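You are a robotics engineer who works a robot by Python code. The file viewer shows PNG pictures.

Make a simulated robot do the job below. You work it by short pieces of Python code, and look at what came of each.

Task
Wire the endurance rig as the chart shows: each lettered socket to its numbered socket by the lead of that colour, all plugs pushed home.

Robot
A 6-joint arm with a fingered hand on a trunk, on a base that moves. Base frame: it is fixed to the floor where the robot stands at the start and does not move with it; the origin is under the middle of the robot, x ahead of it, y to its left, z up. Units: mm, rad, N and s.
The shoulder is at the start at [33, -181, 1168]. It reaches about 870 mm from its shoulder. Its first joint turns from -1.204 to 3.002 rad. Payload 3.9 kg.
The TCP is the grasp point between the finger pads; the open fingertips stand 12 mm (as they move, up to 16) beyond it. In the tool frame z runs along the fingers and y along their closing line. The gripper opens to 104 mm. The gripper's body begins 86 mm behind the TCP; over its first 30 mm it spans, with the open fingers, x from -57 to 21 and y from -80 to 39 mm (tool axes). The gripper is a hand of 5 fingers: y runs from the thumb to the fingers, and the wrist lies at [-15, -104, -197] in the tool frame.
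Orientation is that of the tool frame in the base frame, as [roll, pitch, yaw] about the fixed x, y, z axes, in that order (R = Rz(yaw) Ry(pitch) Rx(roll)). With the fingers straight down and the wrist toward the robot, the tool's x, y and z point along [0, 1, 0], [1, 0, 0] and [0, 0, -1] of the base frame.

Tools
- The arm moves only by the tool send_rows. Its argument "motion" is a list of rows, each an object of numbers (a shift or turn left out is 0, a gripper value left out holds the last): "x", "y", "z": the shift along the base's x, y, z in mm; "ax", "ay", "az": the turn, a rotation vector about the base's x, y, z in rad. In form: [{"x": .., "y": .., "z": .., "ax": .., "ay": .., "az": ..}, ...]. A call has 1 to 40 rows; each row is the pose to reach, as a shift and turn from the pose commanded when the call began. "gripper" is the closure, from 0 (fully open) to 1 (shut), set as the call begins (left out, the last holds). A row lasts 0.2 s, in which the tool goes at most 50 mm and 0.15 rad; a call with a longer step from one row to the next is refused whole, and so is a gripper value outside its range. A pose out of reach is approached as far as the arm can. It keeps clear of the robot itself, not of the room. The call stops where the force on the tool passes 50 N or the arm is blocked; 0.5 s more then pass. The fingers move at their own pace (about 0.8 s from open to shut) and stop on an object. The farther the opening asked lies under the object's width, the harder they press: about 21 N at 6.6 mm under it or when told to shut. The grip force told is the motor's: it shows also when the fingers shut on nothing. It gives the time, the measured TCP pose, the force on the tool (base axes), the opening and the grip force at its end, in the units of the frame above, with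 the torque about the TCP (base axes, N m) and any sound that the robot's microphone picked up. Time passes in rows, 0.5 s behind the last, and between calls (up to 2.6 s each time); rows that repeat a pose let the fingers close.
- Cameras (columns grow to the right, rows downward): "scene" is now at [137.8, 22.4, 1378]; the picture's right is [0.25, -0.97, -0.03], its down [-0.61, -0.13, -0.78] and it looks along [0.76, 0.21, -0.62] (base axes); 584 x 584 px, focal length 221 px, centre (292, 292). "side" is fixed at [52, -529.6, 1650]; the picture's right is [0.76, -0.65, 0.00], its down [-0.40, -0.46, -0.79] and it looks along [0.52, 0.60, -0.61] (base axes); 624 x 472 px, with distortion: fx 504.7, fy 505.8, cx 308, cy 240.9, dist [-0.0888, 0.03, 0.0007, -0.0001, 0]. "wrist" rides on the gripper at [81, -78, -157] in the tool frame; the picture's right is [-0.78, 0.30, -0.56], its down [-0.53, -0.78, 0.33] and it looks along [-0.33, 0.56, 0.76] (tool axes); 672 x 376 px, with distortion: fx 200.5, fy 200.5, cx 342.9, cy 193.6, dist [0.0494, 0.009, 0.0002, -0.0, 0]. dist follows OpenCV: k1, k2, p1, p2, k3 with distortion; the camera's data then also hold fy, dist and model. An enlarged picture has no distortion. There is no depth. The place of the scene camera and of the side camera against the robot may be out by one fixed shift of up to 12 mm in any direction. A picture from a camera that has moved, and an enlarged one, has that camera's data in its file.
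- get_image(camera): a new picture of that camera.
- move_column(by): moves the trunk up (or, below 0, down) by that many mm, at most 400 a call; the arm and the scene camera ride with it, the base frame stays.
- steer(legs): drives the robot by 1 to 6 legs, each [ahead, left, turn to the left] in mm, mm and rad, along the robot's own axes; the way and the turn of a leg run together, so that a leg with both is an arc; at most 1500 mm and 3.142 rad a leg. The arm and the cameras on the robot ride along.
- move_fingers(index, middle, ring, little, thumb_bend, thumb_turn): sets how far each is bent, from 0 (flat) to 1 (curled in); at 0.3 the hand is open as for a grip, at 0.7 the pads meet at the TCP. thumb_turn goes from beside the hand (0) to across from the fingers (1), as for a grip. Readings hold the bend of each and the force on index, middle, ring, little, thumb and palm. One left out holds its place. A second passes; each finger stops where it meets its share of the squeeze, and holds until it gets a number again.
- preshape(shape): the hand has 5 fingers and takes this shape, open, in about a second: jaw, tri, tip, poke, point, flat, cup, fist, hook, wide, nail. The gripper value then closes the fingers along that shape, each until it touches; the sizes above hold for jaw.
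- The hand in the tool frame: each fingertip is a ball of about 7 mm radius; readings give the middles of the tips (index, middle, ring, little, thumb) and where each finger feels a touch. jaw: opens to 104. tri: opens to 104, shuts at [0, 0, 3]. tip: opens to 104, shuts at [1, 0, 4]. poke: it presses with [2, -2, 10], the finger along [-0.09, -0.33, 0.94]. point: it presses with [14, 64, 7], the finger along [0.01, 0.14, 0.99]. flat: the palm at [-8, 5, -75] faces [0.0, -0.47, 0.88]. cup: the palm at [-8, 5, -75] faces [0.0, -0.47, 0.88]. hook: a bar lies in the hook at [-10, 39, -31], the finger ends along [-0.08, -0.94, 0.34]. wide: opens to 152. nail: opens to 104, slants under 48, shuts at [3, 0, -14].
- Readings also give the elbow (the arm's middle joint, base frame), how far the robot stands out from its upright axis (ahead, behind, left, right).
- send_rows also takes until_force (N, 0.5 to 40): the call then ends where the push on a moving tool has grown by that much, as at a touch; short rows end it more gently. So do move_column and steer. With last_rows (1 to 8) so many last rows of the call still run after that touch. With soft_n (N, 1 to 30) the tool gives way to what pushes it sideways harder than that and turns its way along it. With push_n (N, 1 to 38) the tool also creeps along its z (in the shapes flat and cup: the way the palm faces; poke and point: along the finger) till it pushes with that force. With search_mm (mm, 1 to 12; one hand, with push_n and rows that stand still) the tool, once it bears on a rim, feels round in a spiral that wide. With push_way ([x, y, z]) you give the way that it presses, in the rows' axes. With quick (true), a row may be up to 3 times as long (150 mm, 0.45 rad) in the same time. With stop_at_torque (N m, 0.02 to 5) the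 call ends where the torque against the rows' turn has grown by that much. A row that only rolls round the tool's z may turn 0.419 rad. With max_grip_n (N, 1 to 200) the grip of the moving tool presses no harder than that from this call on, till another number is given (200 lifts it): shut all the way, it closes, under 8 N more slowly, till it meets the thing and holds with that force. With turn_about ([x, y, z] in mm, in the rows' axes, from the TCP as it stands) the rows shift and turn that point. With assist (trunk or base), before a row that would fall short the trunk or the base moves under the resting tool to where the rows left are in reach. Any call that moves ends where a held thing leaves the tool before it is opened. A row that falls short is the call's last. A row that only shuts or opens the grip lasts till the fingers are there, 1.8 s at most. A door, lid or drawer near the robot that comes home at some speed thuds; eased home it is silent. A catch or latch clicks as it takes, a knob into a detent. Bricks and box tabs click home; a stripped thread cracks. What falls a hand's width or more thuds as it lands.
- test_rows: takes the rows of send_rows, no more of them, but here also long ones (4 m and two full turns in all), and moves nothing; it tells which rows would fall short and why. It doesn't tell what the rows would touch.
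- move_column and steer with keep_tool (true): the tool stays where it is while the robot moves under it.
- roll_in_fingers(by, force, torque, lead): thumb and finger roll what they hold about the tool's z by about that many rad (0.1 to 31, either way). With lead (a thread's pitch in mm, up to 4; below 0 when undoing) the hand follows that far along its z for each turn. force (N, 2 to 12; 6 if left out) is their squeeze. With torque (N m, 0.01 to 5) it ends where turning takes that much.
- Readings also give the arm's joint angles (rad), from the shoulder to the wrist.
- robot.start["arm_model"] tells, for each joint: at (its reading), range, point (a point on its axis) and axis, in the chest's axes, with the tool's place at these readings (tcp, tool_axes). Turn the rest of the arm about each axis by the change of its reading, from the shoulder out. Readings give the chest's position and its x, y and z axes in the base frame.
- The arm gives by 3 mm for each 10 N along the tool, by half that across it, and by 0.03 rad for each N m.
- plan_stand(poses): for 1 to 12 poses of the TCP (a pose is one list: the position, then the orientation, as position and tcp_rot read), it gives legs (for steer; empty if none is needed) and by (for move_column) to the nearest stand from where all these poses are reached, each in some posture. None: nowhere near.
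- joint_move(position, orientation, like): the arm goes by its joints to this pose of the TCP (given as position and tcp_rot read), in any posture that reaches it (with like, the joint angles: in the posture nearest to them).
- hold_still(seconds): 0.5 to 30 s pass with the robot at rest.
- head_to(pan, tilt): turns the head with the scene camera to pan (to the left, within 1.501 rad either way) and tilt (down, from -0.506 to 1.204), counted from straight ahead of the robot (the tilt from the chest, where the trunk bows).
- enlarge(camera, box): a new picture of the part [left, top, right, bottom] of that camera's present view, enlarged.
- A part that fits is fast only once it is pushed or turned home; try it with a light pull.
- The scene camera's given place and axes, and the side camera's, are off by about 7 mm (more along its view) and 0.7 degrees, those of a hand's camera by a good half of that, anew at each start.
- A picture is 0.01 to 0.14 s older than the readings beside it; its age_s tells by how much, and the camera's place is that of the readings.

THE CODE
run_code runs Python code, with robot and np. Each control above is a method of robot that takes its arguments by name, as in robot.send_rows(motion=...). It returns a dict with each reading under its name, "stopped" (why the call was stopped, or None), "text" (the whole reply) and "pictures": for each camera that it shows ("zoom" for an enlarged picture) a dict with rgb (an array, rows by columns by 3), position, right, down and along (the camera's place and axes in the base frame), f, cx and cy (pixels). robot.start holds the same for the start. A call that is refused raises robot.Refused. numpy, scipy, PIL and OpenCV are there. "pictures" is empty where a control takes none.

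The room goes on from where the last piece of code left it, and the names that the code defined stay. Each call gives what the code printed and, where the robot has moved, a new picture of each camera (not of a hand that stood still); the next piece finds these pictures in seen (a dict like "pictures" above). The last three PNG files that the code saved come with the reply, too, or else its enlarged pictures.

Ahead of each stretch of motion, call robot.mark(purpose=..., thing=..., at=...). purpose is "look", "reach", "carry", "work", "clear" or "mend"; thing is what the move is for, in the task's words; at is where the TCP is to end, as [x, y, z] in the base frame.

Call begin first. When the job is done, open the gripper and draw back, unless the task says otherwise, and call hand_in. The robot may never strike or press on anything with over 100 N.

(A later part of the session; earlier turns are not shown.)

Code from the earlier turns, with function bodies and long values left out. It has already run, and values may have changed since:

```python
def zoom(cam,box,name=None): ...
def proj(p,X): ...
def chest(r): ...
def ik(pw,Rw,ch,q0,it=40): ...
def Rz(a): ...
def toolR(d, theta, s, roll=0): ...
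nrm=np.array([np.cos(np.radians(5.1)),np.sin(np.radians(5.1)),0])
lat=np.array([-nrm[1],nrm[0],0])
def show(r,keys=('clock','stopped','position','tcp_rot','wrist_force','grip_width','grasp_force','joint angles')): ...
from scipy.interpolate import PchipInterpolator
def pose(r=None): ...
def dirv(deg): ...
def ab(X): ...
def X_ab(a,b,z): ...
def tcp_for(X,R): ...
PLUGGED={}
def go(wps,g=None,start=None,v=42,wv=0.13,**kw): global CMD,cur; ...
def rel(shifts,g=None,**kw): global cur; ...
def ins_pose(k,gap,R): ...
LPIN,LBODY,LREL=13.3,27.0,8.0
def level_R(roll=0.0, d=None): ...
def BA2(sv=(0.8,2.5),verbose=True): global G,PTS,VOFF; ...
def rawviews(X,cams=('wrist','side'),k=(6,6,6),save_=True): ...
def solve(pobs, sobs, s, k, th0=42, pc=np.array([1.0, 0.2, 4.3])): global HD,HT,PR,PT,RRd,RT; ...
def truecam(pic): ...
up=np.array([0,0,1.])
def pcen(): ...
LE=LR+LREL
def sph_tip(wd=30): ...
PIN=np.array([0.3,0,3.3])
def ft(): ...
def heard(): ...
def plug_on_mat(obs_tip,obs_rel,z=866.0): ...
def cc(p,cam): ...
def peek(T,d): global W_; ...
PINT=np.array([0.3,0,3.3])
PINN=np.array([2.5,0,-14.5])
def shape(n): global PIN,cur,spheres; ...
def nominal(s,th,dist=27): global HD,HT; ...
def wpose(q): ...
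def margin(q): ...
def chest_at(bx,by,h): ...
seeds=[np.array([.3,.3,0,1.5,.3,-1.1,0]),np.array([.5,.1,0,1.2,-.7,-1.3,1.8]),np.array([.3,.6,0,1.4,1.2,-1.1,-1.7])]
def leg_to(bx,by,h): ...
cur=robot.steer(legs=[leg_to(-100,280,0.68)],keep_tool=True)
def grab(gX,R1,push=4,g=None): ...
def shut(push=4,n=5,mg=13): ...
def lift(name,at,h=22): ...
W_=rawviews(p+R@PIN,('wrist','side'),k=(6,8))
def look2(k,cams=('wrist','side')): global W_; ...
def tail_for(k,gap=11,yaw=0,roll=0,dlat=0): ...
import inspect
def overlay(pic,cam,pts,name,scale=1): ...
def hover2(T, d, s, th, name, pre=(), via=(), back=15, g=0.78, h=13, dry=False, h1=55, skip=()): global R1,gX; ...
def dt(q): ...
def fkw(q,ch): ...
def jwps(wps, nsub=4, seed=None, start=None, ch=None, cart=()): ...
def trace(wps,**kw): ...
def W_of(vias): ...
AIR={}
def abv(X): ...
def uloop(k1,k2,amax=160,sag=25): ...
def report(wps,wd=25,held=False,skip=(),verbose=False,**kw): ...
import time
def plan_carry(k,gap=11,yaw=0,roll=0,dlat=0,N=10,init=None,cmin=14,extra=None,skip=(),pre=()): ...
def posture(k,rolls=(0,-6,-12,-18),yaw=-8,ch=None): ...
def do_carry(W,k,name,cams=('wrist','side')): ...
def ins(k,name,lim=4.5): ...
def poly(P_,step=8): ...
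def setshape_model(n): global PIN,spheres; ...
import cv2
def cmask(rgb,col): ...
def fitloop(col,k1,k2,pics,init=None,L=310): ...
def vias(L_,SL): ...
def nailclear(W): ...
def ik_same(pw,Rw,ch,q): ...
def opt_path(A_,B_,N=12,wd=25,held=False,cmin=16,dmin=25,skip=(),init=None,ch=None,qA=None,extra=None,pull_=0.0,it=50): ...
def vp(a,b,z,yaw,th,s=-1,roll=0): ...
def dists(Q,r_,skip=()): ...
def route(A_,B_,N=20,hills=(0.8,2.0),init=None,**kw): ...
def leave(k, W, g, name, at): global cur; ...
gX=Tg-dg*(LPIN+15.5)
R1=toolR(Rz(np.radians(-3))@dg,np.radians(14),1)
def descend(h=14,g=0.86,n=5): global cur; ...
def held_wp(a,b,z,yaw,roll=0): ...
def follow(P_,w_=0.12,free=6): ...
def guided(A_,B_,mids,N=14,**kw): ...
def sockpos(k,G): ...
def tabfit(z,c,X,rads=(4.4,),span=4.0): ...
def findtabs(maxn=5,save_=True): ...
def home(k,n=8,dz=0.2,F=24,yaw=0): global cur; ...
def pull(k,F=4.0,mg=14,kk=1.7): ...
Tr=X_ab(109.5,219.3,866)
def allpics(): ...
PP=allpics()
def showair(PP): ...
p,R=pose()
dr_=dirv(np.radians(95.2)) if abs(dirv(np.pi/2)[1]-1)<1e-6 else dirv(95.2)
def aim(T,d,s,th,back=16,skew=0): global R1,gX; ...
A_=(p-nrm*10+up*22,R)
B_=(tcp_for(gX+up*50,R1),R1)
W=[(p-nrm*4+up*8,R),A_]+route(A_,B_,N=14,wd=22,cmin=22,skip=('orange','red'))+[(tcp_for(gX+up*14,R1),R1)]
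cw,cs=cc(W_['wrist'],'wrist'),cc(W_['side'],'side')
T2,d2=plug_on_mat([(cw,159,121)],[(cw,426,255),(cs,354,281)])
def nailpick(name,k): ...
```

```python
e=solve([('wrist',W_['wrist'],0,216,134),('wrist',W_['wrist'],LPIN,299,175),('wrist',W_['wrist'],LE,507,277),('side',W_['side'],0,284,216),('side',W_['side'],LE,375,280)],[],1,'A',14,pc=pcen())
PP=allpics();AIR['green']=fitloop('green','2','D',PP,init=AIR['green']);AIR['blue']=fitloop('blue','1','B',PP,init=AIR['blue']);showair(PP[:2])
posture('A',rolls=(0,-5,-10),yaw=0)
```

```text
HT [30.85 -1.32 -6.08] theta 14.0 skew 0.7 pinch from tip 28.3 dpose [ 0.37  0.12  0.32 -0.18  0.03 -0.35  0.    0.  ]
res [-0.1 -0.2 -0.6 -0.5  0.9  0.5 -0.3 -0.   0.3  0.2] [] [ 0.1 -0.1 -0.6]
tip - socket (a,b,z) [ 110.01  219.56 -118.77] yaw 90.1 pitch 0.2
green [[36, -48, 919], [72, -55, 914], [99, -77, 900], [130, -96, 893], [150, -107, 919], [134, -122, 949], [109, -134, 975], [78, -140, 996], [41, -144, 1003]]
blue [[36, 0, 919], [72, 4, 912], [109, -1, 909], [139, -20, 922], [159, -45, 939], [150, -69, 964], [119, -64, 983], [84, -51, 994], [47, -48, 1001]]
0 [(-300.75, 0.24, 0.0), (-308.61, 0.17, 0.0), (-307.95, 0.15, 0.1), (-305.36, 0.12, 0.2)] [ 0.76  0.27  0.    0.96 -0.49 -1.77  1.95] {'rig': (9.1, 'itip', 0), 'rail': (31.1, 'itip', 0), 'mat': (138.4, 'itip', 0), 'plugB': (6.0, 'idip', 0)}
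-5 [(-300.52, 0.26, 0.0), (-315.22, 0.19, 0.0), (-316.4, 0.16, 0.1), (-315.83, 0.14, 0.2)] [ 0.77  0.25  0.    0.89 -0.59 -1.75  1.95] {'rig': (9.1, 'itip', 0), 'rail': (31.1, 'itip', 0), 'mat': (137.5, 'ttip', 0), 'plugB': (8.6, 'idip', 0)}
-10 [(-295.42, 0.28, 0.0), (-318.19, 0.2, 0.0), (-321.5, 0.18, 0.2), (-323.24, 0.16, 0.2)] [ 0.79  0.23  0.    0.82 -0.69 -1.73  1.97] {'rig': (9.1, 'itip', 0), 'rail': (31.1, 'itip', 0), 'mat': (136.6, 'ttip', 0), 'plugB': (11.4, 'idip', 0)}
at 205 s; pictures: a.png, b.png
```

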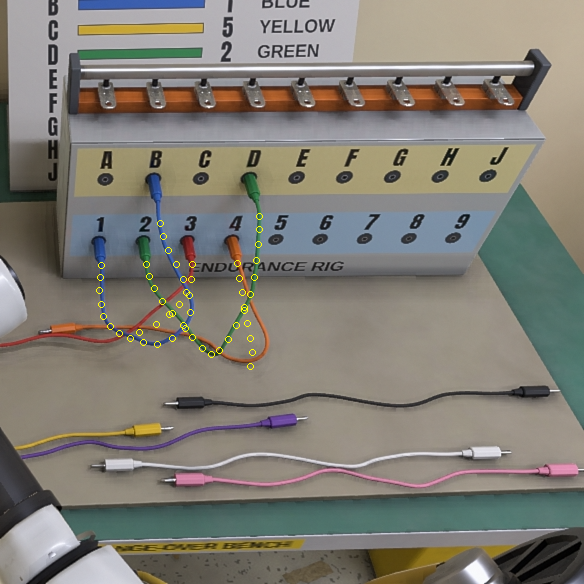

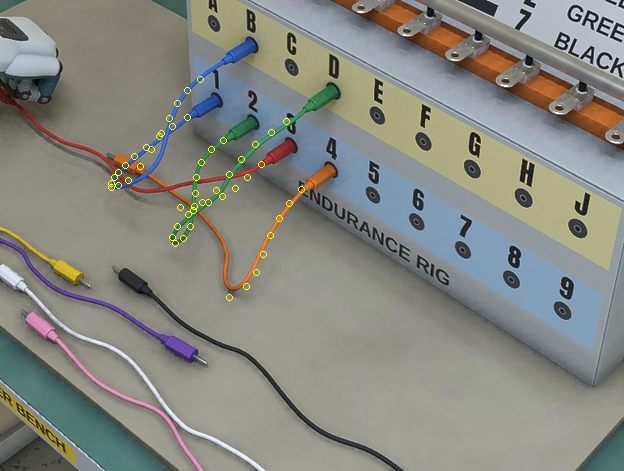

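```python
del AIR['red']
p,R=pose();R3=level_R(np.radians(-6));p3=ins_pose('A',11,R3)
A_=(p+up*14,R);B_=(p3-nrm*14+up*1.0,R3)
mids=[held_wp(108,140,945,72),held_wp(95,80,985,42),held_wp(75,25,1003,16)]
W=[A_]+guided(A_,B_,mids,N=12,wd=10,held=True,cmin=16)+[(p3,R3)]
if report(W,wd=10,held=True,v=32,wv=0.12):
    robot.mark(purpose='carry',thing='red lead, left plug to socket A',at=W[-1][0].tolist())
    go(W,v=32,wv=0.12);ft();print(cur['finger forces'],heard());look2('A',('wrist','side','scene'))
```

```text
rows 16 det 262.24 margin 0.13 err 0.2 dq 0.11 {'rig': (10.0, 'pin', 15), 'rail': (32.0, 'pin', 15), 'mat': (34.2, 'rear', 0), 'plugs': (10.3, 'idip', 15), 'cords': (17.4, 'idip', 14)}
 pinch [[109, 188, 903], [108, 174, 914], [107, 160, 926], [106, 146, 937], [104, 132, 948], [102, 118, 959], [99, 104, 968], [96, 89, 976], [92, 75, 984], [87, 61, 990], [82, 47, 995], [76, 34, 999], [69, 22, 1002], [62, 9, 1005], [54, -2, 1007], [41, -2, 1006]]
every row is in reach
{'clock': 208.5, 'stopped': None, 'position': [593.3, 224.9, 990.6], 'tcp_rot': [3.031, -0.233, 0.122], 'wrist_force': [0.5, -0.6, -0.4], 'grip_width': 6.2, 'grasp_force': 4.8, 'joint angles': [0.656, 0.23, 0.0, 1.107, -0.621, -1.859, 1.909]}
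  err [-0.02 -0.15 -0.86] [-0.21  0.44 -0.09]
  tips [3.0, 8.8, -13.1] [3.0, -13.0, -14.7] touch [[2.6, 3.9, -12.8], None, None, None, [2.6, -7.6, -14.1]]
[3.7, 0.0, 0.0, 0.1, 3.8, 0.1] []
wrist tip,front,rear,relief,socket [[204.0, 128.0], [286.0, 168.0], [446.0, 247.0], [498.0, 272.0], [128.0, 91.0]]
side tip,front,rear,relief,socket [[376.0, 210.0], [342.0, 229.0], [270.0, 267.0], [247.0, 280.0], [407.0, 193.0]]
scene tip,front,rear,relief,socket [[290.0, 266.0], [292.0, 285.0], [298.0, 325.0], [300.0, 339.0], [287.0, 249.0]]
at 208 s; pictures: scene, wrist, side, a.png, b.png, c.png
```

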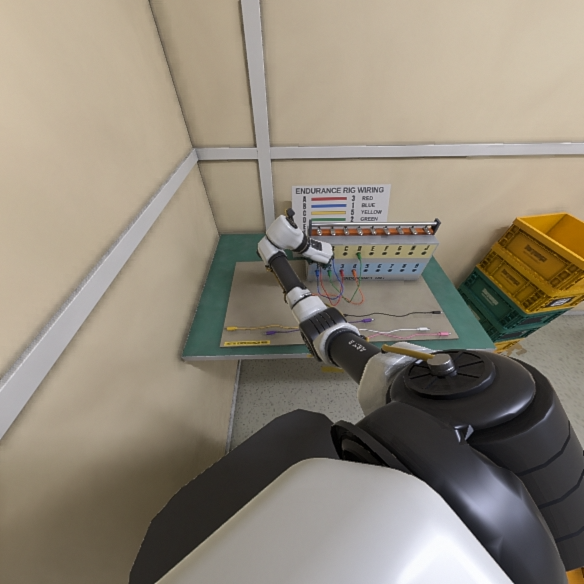

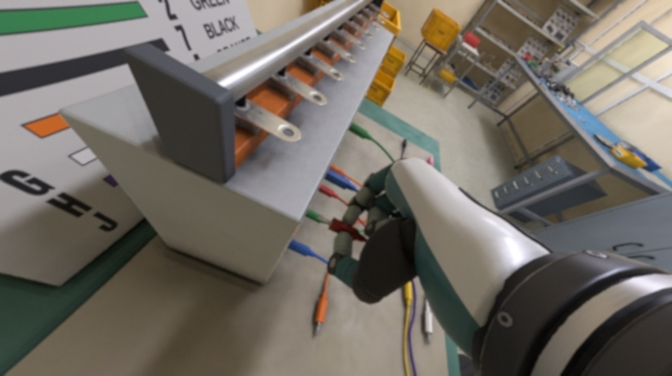

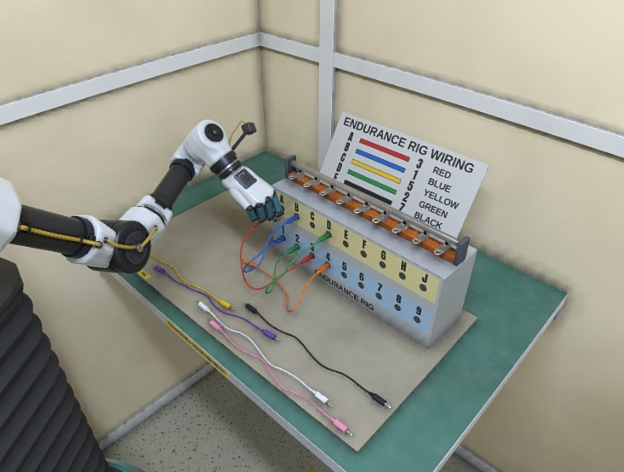

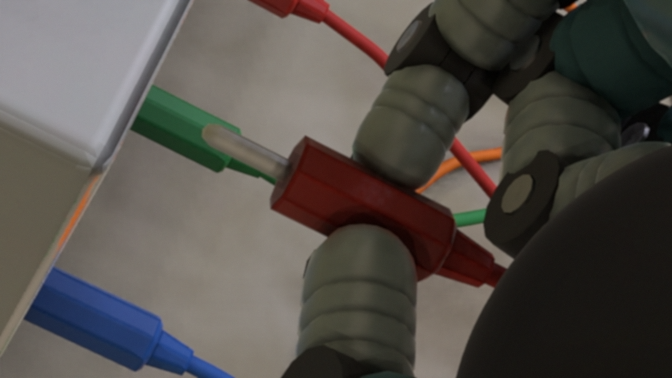

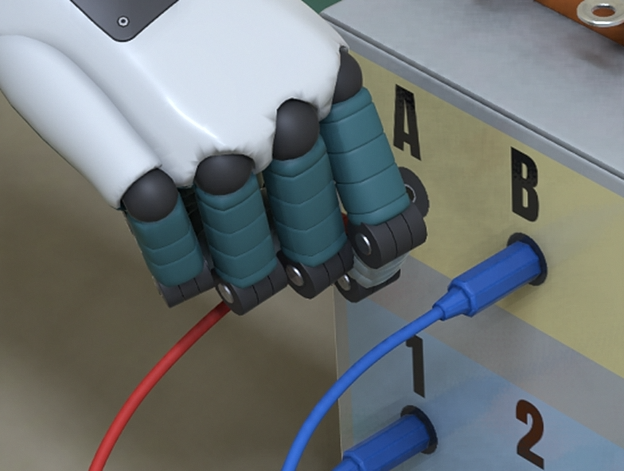

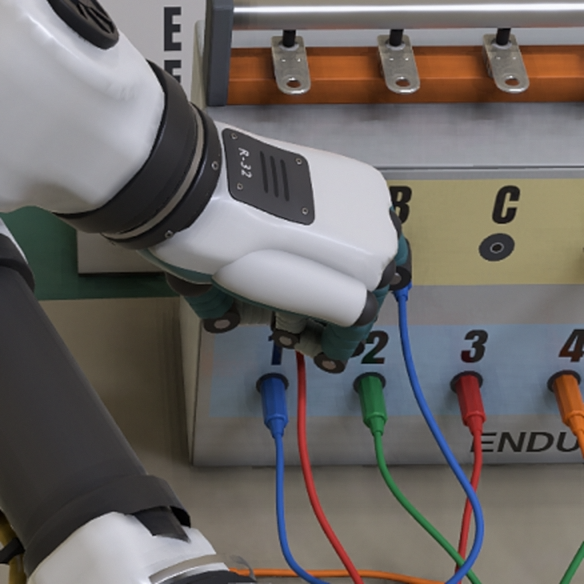

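```python
Wk=W_.copy();TB=findtabs(maxn=3)
e=solve([('wrist',Wk['wrist'],0,204,131),('wrist',Wk['wrist'],LPIN,286,171),('wrist',Wk['wrist'],LE,494,273)],TB,1,'A',14,pc=pcen())
print('blue relief',proj(truecam(Wk['wrist']),[sockpos('1',G)-nrm*35.7,sockpos('2',G)-nrm*35.7,sockpos('3',G)-nrm*35.7]).round())
```

```text
A 10.0 3.2 [2.1 0.3]; B 10.1 3.2 [1.9 0.6]; C 8.3 3.2 [1.8 0.7]; 
HT [31.36 -2.8  -8.25] theta 10.2 skew -1.1 pinch from tip 29.1 dpose [ 1.57  0.95  0.05 -1.31  0.98  0.5   0.    0.  ]
res [ 0.  -0.1 -0.  -0.   0.1  0. ] [-0.3  0.2 -0.2 -0.2  0.2 -0.1] [ 0.   0.2 -0.2]
tip - socket (a,b,z) [10.42  2.36  1.94] yaw 2.2 pitch 3.0
blue relief [[192. 367.]
 [269. 173.]
 [330.  18.]]
at 208 s; pictures: c.png
```

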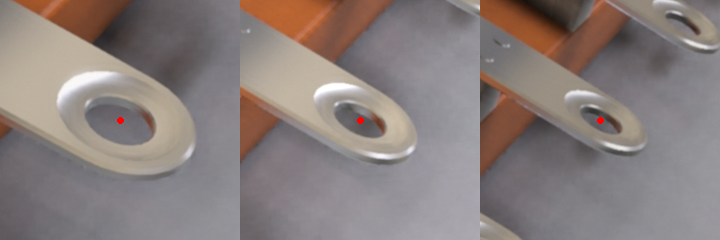

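```python
PRI=dict(ts=0.3,s0=0.0,ss=0.06)
exec(inspect.getsource(solve).replace("x[4]/0.06,(x[3]-np.radians(th0))/0.3","(x[4]-PRI['s0'])/PRI['ss'],(x[3]-np.radians(th0))/PRI['ts']"))
def solveN(pobs,sobs,k,th=14,sk=0):
    PRI.update(ts=0.025,s0=np.radians(sk),ss=0.025)
    try: return solve(pobs,sobs,1,k,th,pc=pcen())
    finally: PRI.update(ts=0.3,s0=0.0,ss=0.06)
e=solveN([('wrist',Wk['wrist'],0,204,131),('wrist',Wk['wrist'],LPIN,286,171),('wrist',Wk['wrist'],LE,494,273)],TB,'A')
ins('A','red plug into socket A')
```

```text
HT [30.81 -1.86 -6.2 ] theta 13.2 skew 0.1 pinch from tip 29.0 dpose [ 1.57  0.95  0.05 -1.31  0.98  0.5   0.    0.  ]
res [-0.3 -0.1 -0.4 -0.2  0.8  0.2] [-0.3  0.2 -0.2 -0.2  0.2 -0.1] [ 0.2 -0.  -0.7]
tip - socket (a,b,z) [10.48  1.2  -0.07] yaw 0.7 pitch 0.2
{'clock': 210.8, 'stopped': "stopped in row 9: the force on the tool changed by as much as was asked; the commanded pose now lies on the row's line, as far along as the tool got", 'wrist_force': [2.2, -0.1, 0.0], 'torque': [0.0, 0.01, 0.01], 'grasp_force': 9.7, 'finger forces': [7.2, 0.0, 0.1, 0.0, 7.5, 0.0]}
tip - socket [-8.77  0.32 -0.55] force (in,lat,z) [ 2.18 -0.29  0.  ] touch [[3.4, 4.4, -12.3], None, None, None, [3.3, -6.8, -14.2]] []
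wrist tip,front,rear,relief,socket [[203.0, 131.0], [285.0, 171.0], [445.0, 249.0], [496.0, 274.0], [247.0, 153.0]]
side tip,front,rear,relief,socket [[370.0, 210.0], [336.0, 228.0], [267.0, 267.0], [244.0, 280.0], [351.0, 217.0]]
at 211 s; pictures: scene, wrist, side, a.png, b.png
```

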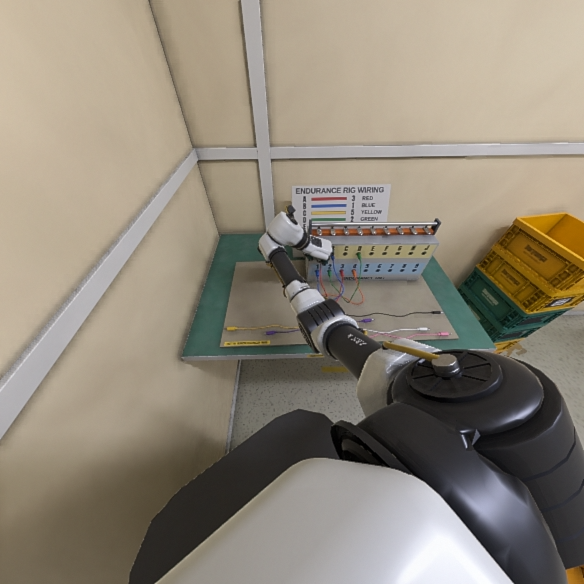

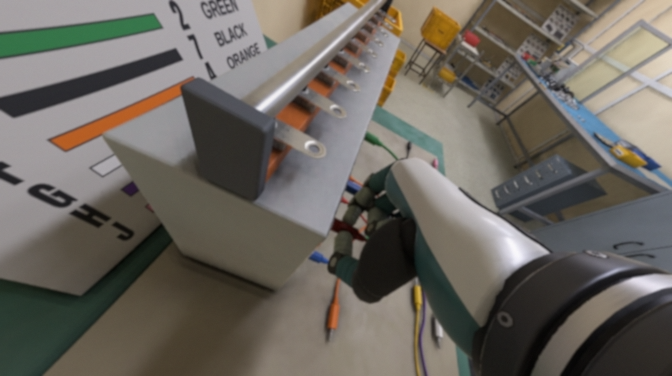

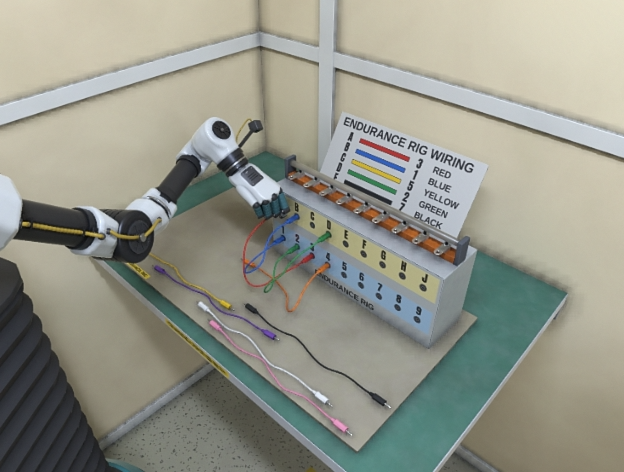

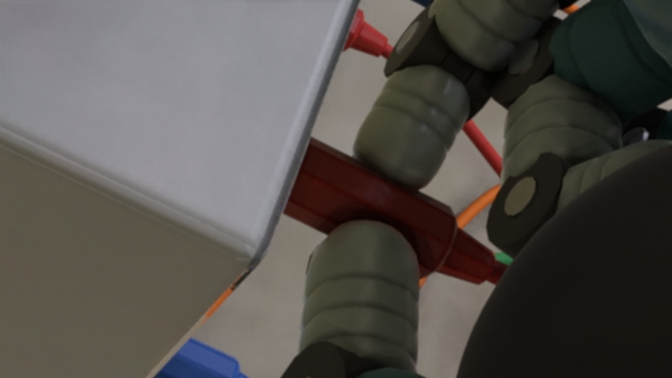

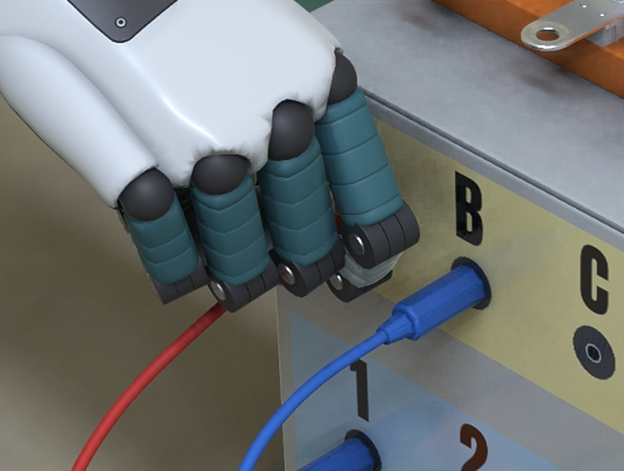

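```python
ok=home('A',n=10,dz=0.1,F=27);look2('A')
```

```text
{'clock': 213.1, 'stopped': None, 'wrist_force': [-19.0, -0.4, 2.9], 'torque': [0.01, -0.25, -0.06], 'grasp_force': 21.3, 'finger forces': [19.2, 0.0, 0.1, 0.0, 21.1, 0.0]}
['heard: snap']
tip - socket [-20.67  -0.68  -0.75] force (in,lat,z) [-18.97   1.2    2.9 ] touch [[3.1, 5.5, -13.5], None, None, None, [0.7, -6.0, -15.0]] ['heard: snap']
  tips [3.9, 9.5, -14.3] [0.0, -11.4, -15.7] touch [[3.1, 5.5, -13.5], None, None, None, [0.7, -6.0, -15.0]]
wrist tip,front,rear,relief,socket [[203.0, 131.0], [285.0, 171.0], [445.0, 249.0], [496.0, 274.0], [319.0, 194.0]]
side tip,front,rear,relief,socket [[370.0, 211.0], [337.0, 229.0], [268.0, 267.0], [245.0, 280.0], [319.0, 233.0]]
at 213 s; pictures: scene, wrist, side, a.png, b.png
```

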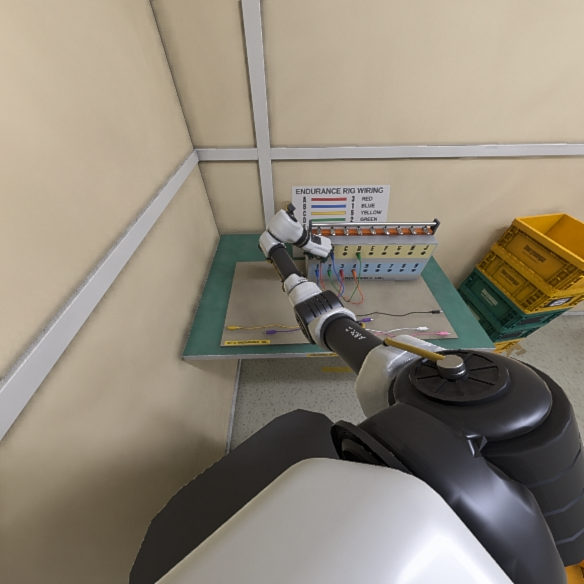

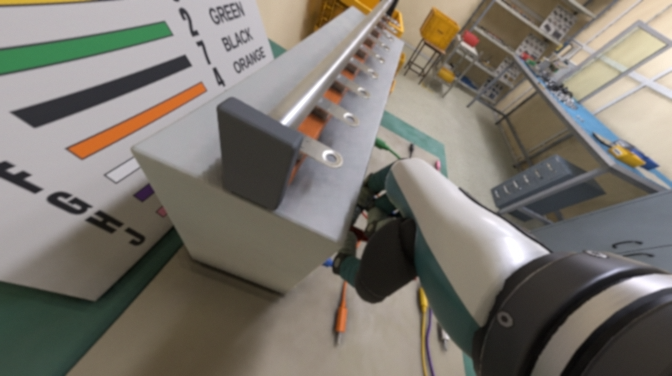

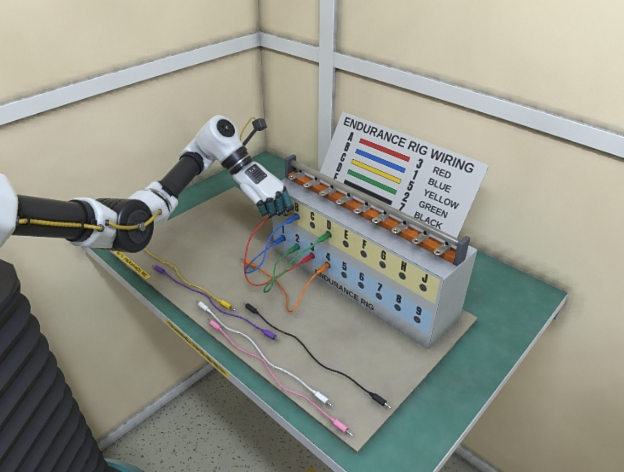

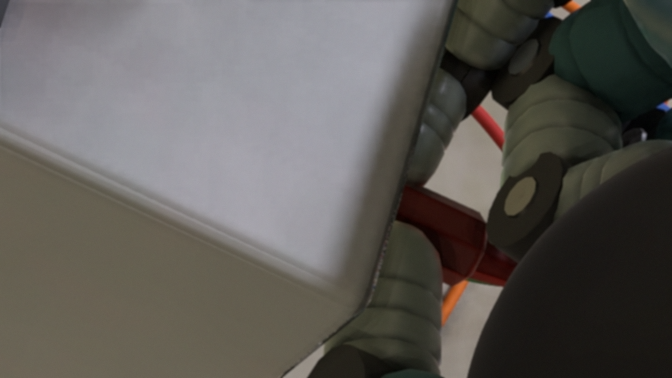

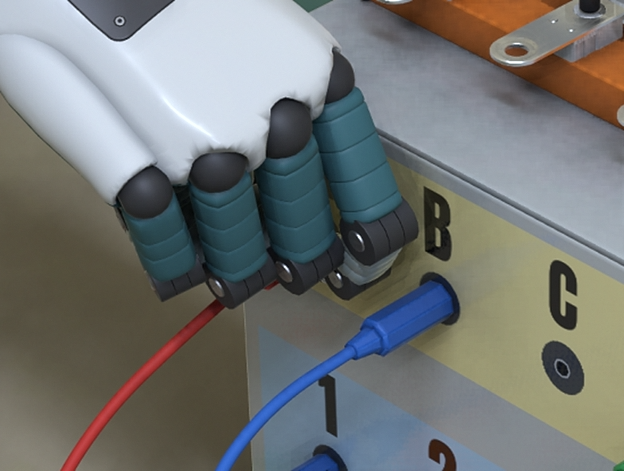

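```python
pull('A',F=3.5,kk=2.0);PLUGGED['A']='red';ft()
V=rawviews(X_ab(205,-40,866),('side',),k=(7,))
cs=cc(V['side'],'side')
def grid(pic,cam,ar,br,name,z=863):
    from PIL import Image
    c=cc(pic,cam);A_,B_=np.meshgrid(np.arange(ar[0],ar[1],0.25),np.arange(br[1],br[0],-0.25),indexing='ij')
    X=G[:3]-A_[...,None]*nrm+B_[...,None]*lat;X[...,2]=z;uv=proj(c,X.reshape(-1,3)).reshape(*A_.shape,2).astype('float32')
    im=cv2.remap(np.asarray(pic['rgb']).astype('uint8'),uv[...,0],uv[...,1],cv2.INTER_CUBIC)
    for a in range(int(np.ceil(ar[0]/20))*20,ar[1],20): cv2.line(im,(0,(a-ar[0])*4),(12,(a-ar[0])*4),(255,255,255));cv2.putText(im,str(a),(14,(a-ar[0])*4+4),0,0.4,(255,255,255))
    for b in range(int(np.ceil(br[0]/20))*20,br[1],20): cv2.line(im,((br[1]-b)*4,0),((br[1]-b)*4,12),(255,255,255));cv2.putText(im,str(b),((br[1]-b)*4-12,24),0,0.4,(255,255,255))
    Image.fromarray(im).save(name)
grid(V['side'],'side',(150,280),(-120,50),'b.png')
```

```text
{'clock': 213.9, 'stopped': None, 'position': [620.4, 225.2, 990.2], 'wrist_force': [-0.3, -0.6, 2.1], 'torque': [0.0, -0.02, -0.01], 'grip_width': 5.6, 'grasp_force': 14.4, 'finger forces': [13.9, 0.0, 0.0, 0.1, 14.0, 0.0]}
pull force -0.3 []
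  tips [3.9, 9.5, -14.3] [2.8, -11.4, -15.8] touch [[3.6, 5.4, -12.9], None, None, None, [0.6, -6.9, -15.3]]
at 214 s; pictures: scene, wrist, side, a.png, b.png
```

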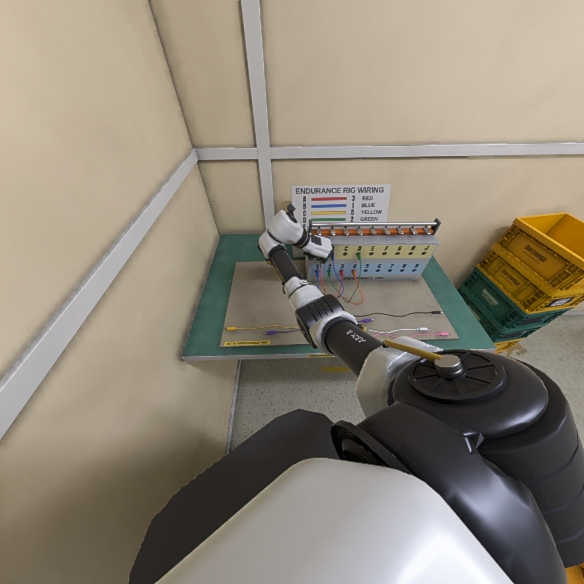

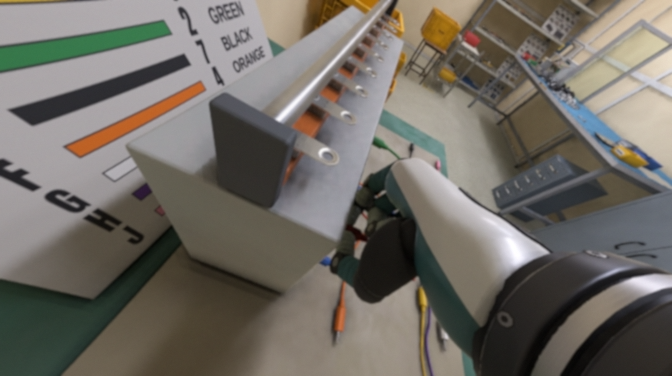

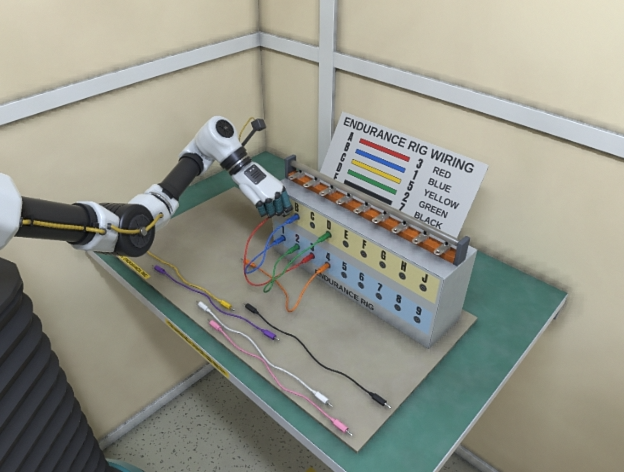

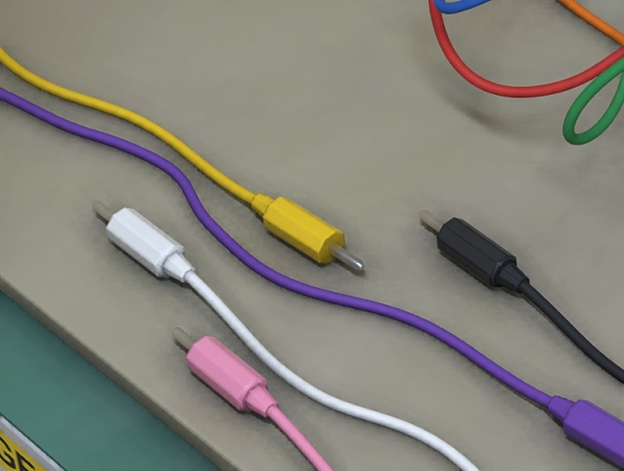

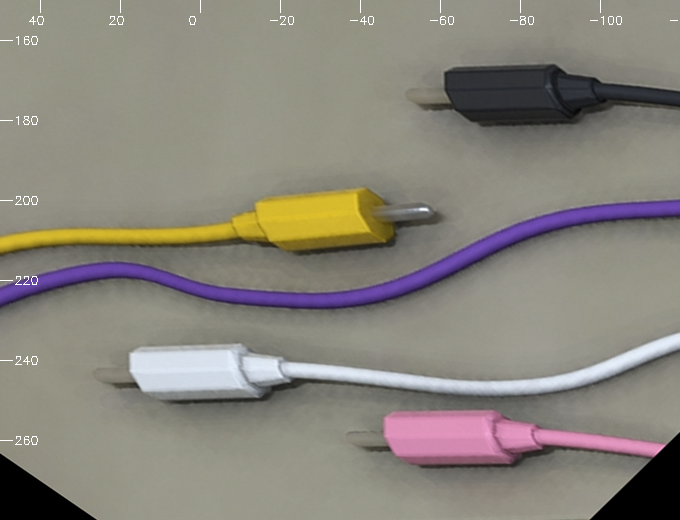

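```python
Ty,dy=plug_on_mat([(cs,363,266)],[(cs,253,201)])
def D_(deg): return np.array([np.cos(np.radians(deg)),np.sin(np.radians(deg)),0])
def pick_pose(a,b,deg,s,z=867):
    R_=toolR(D_(deg),np.radians(47 if s<0 else 14),s);return X_ab(a,b,z)-R_@(PINT if s<0 else PINN),R_
def sock_pose(k,s,a=10,roll=0,yaw=0):
    R_=Rz(np.radians(yaw))@toolR(nrm,np.radians(47 if s<0 else 14),s,np.radians(roll));return sockpos(k,G)-nrm*a-R_@(PINT if s<0 else PINN),R_
def score(poses,ch):
    o=[]
    for p_,R_ in poses:
        b_=(-1,0,None)
        for sd in seeds:
            q,e=ik(p_,R_,ch,sd,it=25)
            if e<1 and dt(q)<0: b_=(margin(q),-dt(q),q);break
        o.append(b_)
    return o
GR={'yR':[pick_pose(206,-29,-81,-1),pick_pose(206,-29,-81,-1,930)],'5':[sock_pose('5',-1,10,-8),sock_pose('5',-1,52,-8,-8)],'pR':[pick_pose(203,-163,-78,-1),pick_pose(203,-163,-78,-1,920)],'6':[sock_pose('6',-1,10,-8),sock_pose('6',-1,52,-8,-8)],
 'yL':[pick_pose(180,80,110,1),pick_pose(180,80,110,1,930)],'C':[sock_pose('C',1,10,10),sock_pose('C',1,55,10)],'oL':[pick_pose(78,45,95,1)],'F':[sock_pose('F',1,10),sock_pose('F',1,55)]}
def table(stands,GR):
    for s_ in stands:
        ch_=chest_at(*s_[:3]);ch_=(ch_[0]+[0,0,s_[3] if len(s_)>3 else 0],ch_[1]);row=[]
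        for k,P_ in GR.items():
            o=score(P_,ch_);row.append('%s %.2f/%d'%(k,min(x_[0] for x_ in o),min(x_[1] for x_ in o)))
        print(s_,' | '.join(row))
print(chest_at(-97,279.5,0.679)[0],chest(cur)[0])
table([(-97,280,0.68),(-140,280,0.68),(-180,280,0.68),(-140,280,0.5),(-180,280,0.5),(-180,240,0.5),(-140,220,0.68),(-180,220,0.68),(-180,280,0.35),(-140,280,0.35),(-200,200,0.6)],GR)
print(score(GR['yR'],chest(cur)))
```

```text
tip [203.48 -59.96 866.  ] dir -77.9 len 48.0
[-115.03  259.39 1331.1 ] [-115.1  259.6 1331.1]
(-97, 280, 0.68) yR 0.05/229 | 5 0.45/7 | pR 0.45/138 | 6 0.33/5 | yL 0.39/138 | C 0.09/210 | oL 0.51/211 | F 0.26/146
(-140, 280, 0.68) yR 0.14/255 | 5 0.87/38 | pR 0.48/160 | 6 0.65/40 | yL 0.43/164 | C 0.21/233 | oL 0.58/217 | F 0.37/172
(-180, 280, 0.68) yR 0.25/278 | 5 -1.00/0 | pR 0.50/184 | 6 -1.00/0 | yL 0.51/190 | C 0.09/0 | oL 0.64/201 | F -1.00/0
(-140, 280, 0.5) yR 0.03/284 | 5 0.77/119 | pR 0.27/218 | 6 -1.00/0 | yL 0.29/234 | C 0.34/163 | oL 0.43/238 | F 0.19/52
(-180, 280, 0.5) yR 0.13/306 | 5 -1.00/0 | pR 0.35/241 | 6 -1.00/0 | yL 0.37/258 | C -1.00/0 | oL 0.47/177 | F -1.00/0
(-180, 240, 0.5) yR 0.07/315 | 5 -1.00/0 | pR 0.29/261 | 6 -1.00/0 | yL 0.30/269 | C -1.00/0 | oL 0.41/155 | F -1.00/0
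(-140, 220, 0.68) yR 0.09/293 | 5 1.01/72 | pR 0.31/207 | 6 0.90/48 | yL 0.32/210 | C 0.21/233 | oL 0.49/235 | F 0.31/198
(-180, 220, 0.68) yR 0.19/313 | 5 0.75/95 | pR 0.36/229 | 6 -1.00/0 | yL 0.41/233 | C -1.00/0 | oL 0.54/201 | F -1.00/0
(-180, 280, 0.35) yR 0.01/295 | 5 -1.00/0 | pR 0.26/257 | 6 -1.00/0 | yL 0.24/275 | C -1.00/0 | oL 0.34/64 | F -1.00/0
(-140, 280, 0.35) yR -0.09/289 | 5 -1.00/0 | pR 0.18/245 | 6 -1.00/0 | yL 0.17/275 | C -1.00/0 | oL 0.29/214 | F -1.00/0
(-200, 200, 0.6) yR 0.15/318 | 5 -1.00/0 | pR 0.34/272 | 6 -1.00/0 | yL 0.35/259 | C -1.00/0 | oL 0.47/102 | F -1.00/0
[(np.float64(0.04853992468848806), np.float64(267.77), array([-0.05,  0.05,  0.  ,  1.6 , -0.93, -1.33,  0.38])), (np.float64(0.052208953278299684), np.float64(228.88), array([-0.02,  0.05,  0.  ,  1.78, -0.9 , -1.45,  0.21]))]
at 214 s; pictures: none, as the robot has not moved
```

```python
from scipy.optimize import minimize
def stand_search(GR,x0s,verbose=True):
    P_=[p_ for v_ in GR.values() for p_ in v_];out=[]
    for x0 in x0s:
        def chs(x_):
            c_=chest_at(*x_[:3]);return (c_[0]+[0,0,x_[3]],c_[1])
        o=score(P_,chs(x0));Q0=[(seeds[0] if x_[2] is None else x_[2]) for x_ in o]
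        def f(x_):
            x_=x_*[100,100,0.3,100];ch_=chs(x_);v_=[]
            for (p_,R_),q0 in zip(P_,Q0):
                q,e=ik(p_,R_,ch_,q0,it=15);v_.append(min(margin(q)/0.2,-dt(q)/80,(q[3]-0.35)/0.4)-e/20)
            v_=np.array(v_);return np.log(np.exp(-6*v_).sum())/6+max(0,x_[3]-15)*0.1+max(0,x_[1]-290)*0.05+max(0,x_[0]-40)*0.05
        r_=minimize(f,np.array(x0)/[100,100,0.3,100],method='Nelder-Mead',options=dict(maxfev=120,initial_simplex=np.array(x0)/[100,100,0.3,100]+np.vstack([np.zeros(4),np.diag([0.3,-0.3,0.3,-0.4])])))
        x_=r_.x*[100,100,0.3,100];out.append((round(r_.fun,2),x_.round(2).tolist()))
    out.sort();print(out);table([tuple(o[1]) for o in out],GR);return out
t0=time.time();o=stand_search(GR,[(-140,220,0.68,0),(-140,180,0.8,-60)]);print(time.time()-t0)
```

```text
[(np.float64(-0.44), [-145.09, 287.79, 0.63, -22.05]), (np.float64(-0.11), [-157.39, 145.02, 0.71, -96.93])]
(-145.09, 287.79, 0.63, -22.05) yR 0.14/253 | 5 0.90/58 | pR 0.48/159 | 6 0.67/54 | yL 0.44/172 | C 0.21/228 | oL 0.58/230 | F 0.37/162
(-157.39, 145.02, 0.71, -96.93) yR 0.09/310 | 5 0.86/75 | pR 0.30/211 | 6 0.89/24 | yL 0.33/233 | C 0.10/177 | oL 0.47/275 | F 0.13/210
8.410064458847046
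at 214 s; pictures: none, as the robot has not moved
```

```python
PP=allpics()
AIR['red']=fitloop('red','3','A',PP,init=poly([(36,-96,919),(75,-85,903),(115,-40,893),(135,0,920),(125,8,965),(85,3,995),(36,0,1004)],3))
AIR['blue']=fitloop('blue','1','B',PP,init=AIR['blue']);AIR['green']=fitloop('green','2','D',PP,init=AIR['green']);showair(PP[:2])
p,R=pose();ST=(-140,245,0.68);dshift=np.array([ST[0]-cur['robot x, y, heading'][0],ST[1]-cur['robot x, y, heading'][1],0])
setshape_model('tip');aim(Ty+X_ab(1.5,0,0)-X_ab(0,0,0),D_(-79),-1,47,16);gX=gX+nrm*2
Mid=(tcp_for(gX+up*135+lat*10,R1)-dshift,R1);print(ab(Mid[0]),score([Mid],chest(cur)))
A=np.array(list(sph_tip(104).values()));print({k:round(v_.min()) for k,v_ in dists(abv(Mid[0]+dshift+A[:,:3]@R1.T),A[:,3]).items()})
A=np.array(list(sph_tip(20).values()));print({k:round(v_.min()) for k,v_ in dists(abv(tcp_for(gX,R1)+A[:,:3]@R1.T),A[:,3]).items()})
setshape_model('nail')
A_=(p-nrm*10+up*22,R)
W=[(p-nrm*2+up*3,R),(p-nrm*6+up*15,R),A_]+route(A_,Mid,N=14,wd=22,cmin=24,skip=('orange',))
report(W,wd=18)
```

```text
red [[36, -96, 919], [72, -86, 911], [108, -73, 901], [142, -64, 910], [153, -42, 937], [131, -15, 952], [103, 0, 972], [72, 0, 993], [37, 0, 1004]]
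blue [[36, 0, 919], [35, -2, 917], [15, 8, 943], [23, -1, 909], [22, -1, 907], [16, 9, 941], [42, -5, 960], [65, -31, 977], [52, -48, 1001]]
green [[36, -48, 919], [46, -75, 945], [43, -109, 968], [31, -140, 993], [0, -149, 1006], [27, -136, 1011], [16, -151, 998], [12, -139, 1007], [46, -144, 1003]]
[ 160.93   11.85 1004.97] [(np.float64(0.14292868024490998), np.float64(240.03), array([ 0.21,  0.03,  0.  ,  1.76, -0.9 , -1.55,  0.01]))]
{'rig': 140, 'rail': 162, 'mat': 125, 'plugs': 98, 'cords': 42}
{'rig': 170, 'rail': 193, 'mat': -10, 'plugs': 130, 'cords': 32}
rows 16 det 240.45 margin 0.14 err 0.2 dq 0.13 {'rig': (15.5, 'tip', 0), 'rail': (37.5, 'tip', 0), 'mat': (145.5, 'itip', 15), 'plugs': (9.3, 'ttip', 0), 'cords': (17.6, 'ttip', 0)}
 pinch [[23, -4, 1026], [33, 6, 1033], [39, 14, 1037], [45, 22, 1037], [53, 28, 1036], [62, 32, 1033], [72, 34, 1031], [82, 35, 1028], [93, 35, 1026], [103, 34, 1024], [114, 33, 1021], [125, 31, 1019], [136, 29, 1017], [147, 27, 1016], [157, 25, 1014], [162, 24, 1013]]
every row is in reach
at 214 s; pictures: scene, wrist, side, a.png, b.png
```

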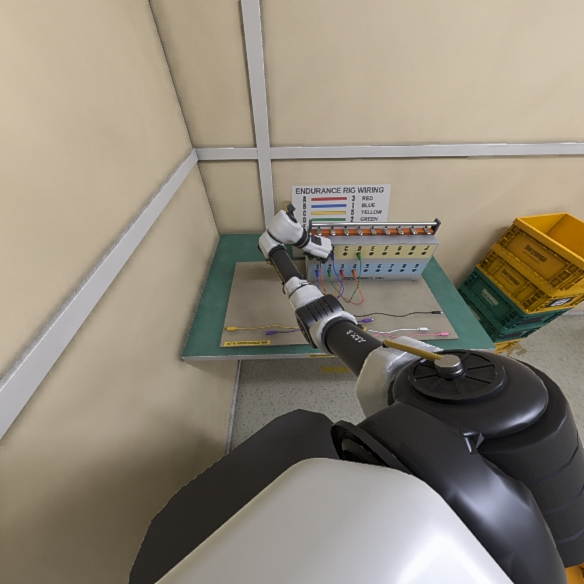

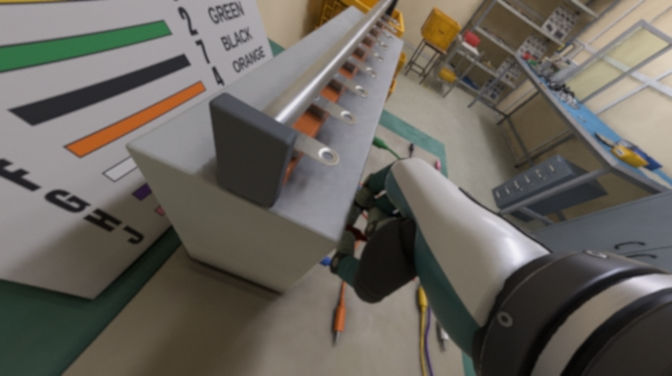

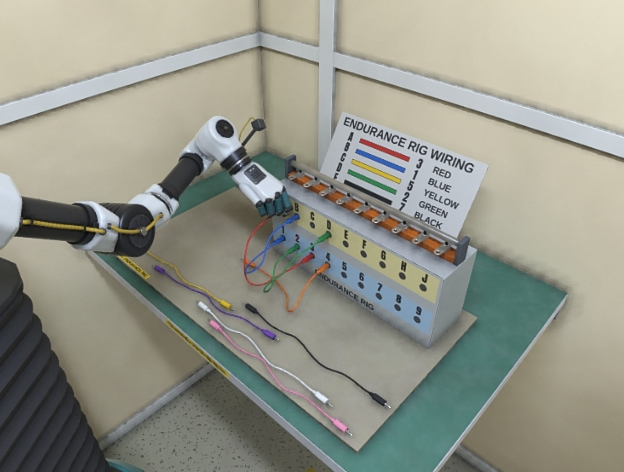

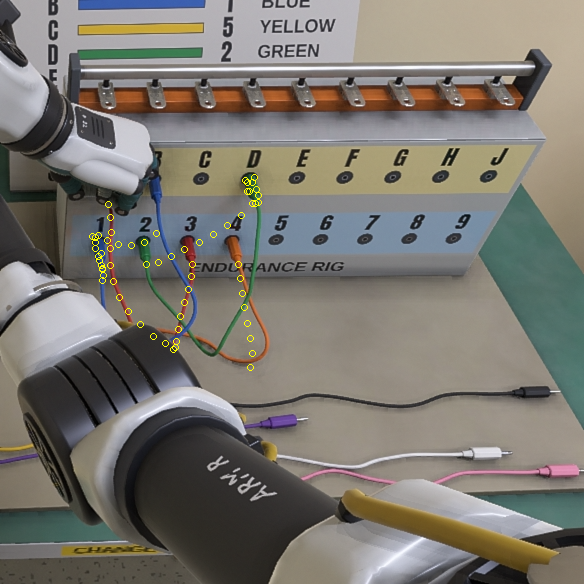

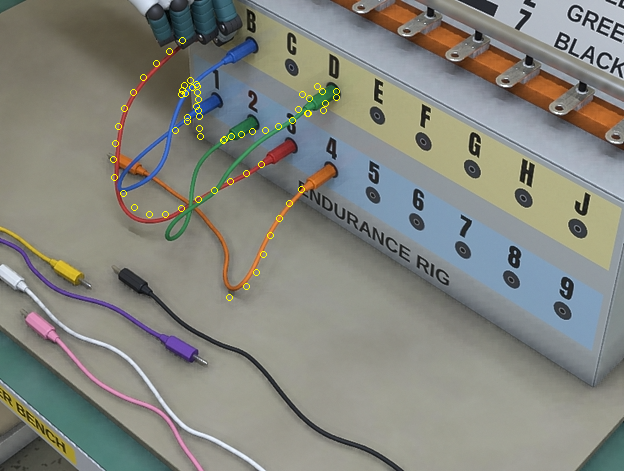

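```python
def poly(P_,step=8):
    P_=np.array(P_,float);s_=np.r_[0,np.cumsum(np.linalg.norm(np.diff(P_,axis=0),axis=1))];return PchipInterpolator(s_,P_)(np.linspace(0,s_[-1],int(s_[-1]/step)+2))
exec(inspect.getsource(fitloop).replace("L=310)","L=310,scs=(25,8))").replace("for sc in (40,10)","for sc in scs"))
AIR['blue']=poly([[36,0,919],[72,4,912],[109,-1,909],[139,-20,922],[159,-45,939],[150,-69,964],[119,-64,983],[84,-51,994],[36,-48,1004]])
AIR['green']=poly([[36,-48,919],[72,-55,914],[99,-77,900],[130,-96,893],[150,-107,919],[134,-122,949],[109,-134,975],[78,-140,996],[36,-144,1004]])
print(report(W,wd=18))
rel([-nrm*2.2]);f=np.array(cur['wrist_force'])@nrm;print('pull',f,heard())
if leave('A',W,0.85,'yellow lead, right plug',gX-R1@PINT):
    cur=robot.steer(legs=[leg_to(*ST)]);show(cur);print(cur['robot x, y, heading'],ab(pose()[0]))
    shape('tip');peek(Ty,dy)
```

```text
rows 16 det 240.45 margin 0.14 err 0.2 dq 0.13 {'rig': (15.5, 'tip', 0), 'rail': (37.5, 'tip', 0), 'mat': (145.5, 'itip', 15), 'plugs': (9.3, 'ttip', 0), 'cords': (17.6, 'ttip', 0)}
 pinch [[23, -4, 1026], [33, 6, 1033], [39, 14, 1037], [45, 22, 1037], [53, 28, 1036], [62, 32, 1033], [72, 34, 1031], [82, 35, 1028], [93, 35, 1026], [103, 34, 1024], [114, 33, 1021], [125, 31, 1019], [136, 29, 1017], [147, 27, 1016], [157, 25, 1014], [162, 24, 1013]]
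every row is in reach
True
{'clock': 214.4, 'stopped': None, 'position': [618.5, 225.5, 990.3], 'wrist_force': [3.8, 0.3, 2.2], 'torque': [-0.01, 0.08, -0.04], 'grip_width': 5.4, 'grasp_force': 14.1, 'finger forces': [13.2, 0.1, 0.0, 0.0, 12.7, 0.0]}
pull 3.8117642361661233 []
every row is in reach
{'clock': 218.2, 'stopped': None, 'position': [468.5, 229.2, 1004.9], 'tcp_rot': [-3.14, 0.813, 1.763], 'wrist_force': [-1.0, 0.5, 0.2], 'grip_width': 15.9, 'grasp_force': 0.0, 'joint angles': [0.208, 0.019, 0.0, 1.777, -0.902, -1.553, 0.005]}
[] err [-2.52 -0.48 -0.07]
{'clock': 219.7, 'stopped': None, 'position': [424.3, 193.0, 1004.3], 'tcp_rot': [3.14, 0.812, 1.763], 'wrist_force': [-0.4, -0.3, -0.2], 'grip_width': 15.9, 'grasp_force': 0.1, 'joint angles': [0.204, 0.021, 0.0, 1.777, -0.901, -1.553, 0.009]}
[-140.3, 246.8, 0.677] [ 210.58  -20.76 1004.3 ]
wrist fingers [[1051.0, 49.0], [809.0, 712.0]] pinch,tip,relief [[307.0, 188.0], [376.0, 262.0], [236.0, 134.0]]
side fingers [[397.0, -252.0], [63.0, -32.0]] pinch,tip,relief [[323.0, 251.0], [398.0, 302.0], [269.0, 226.0]]
at 221 s; pictures: scene, wrist, side, a.png, b.png
```

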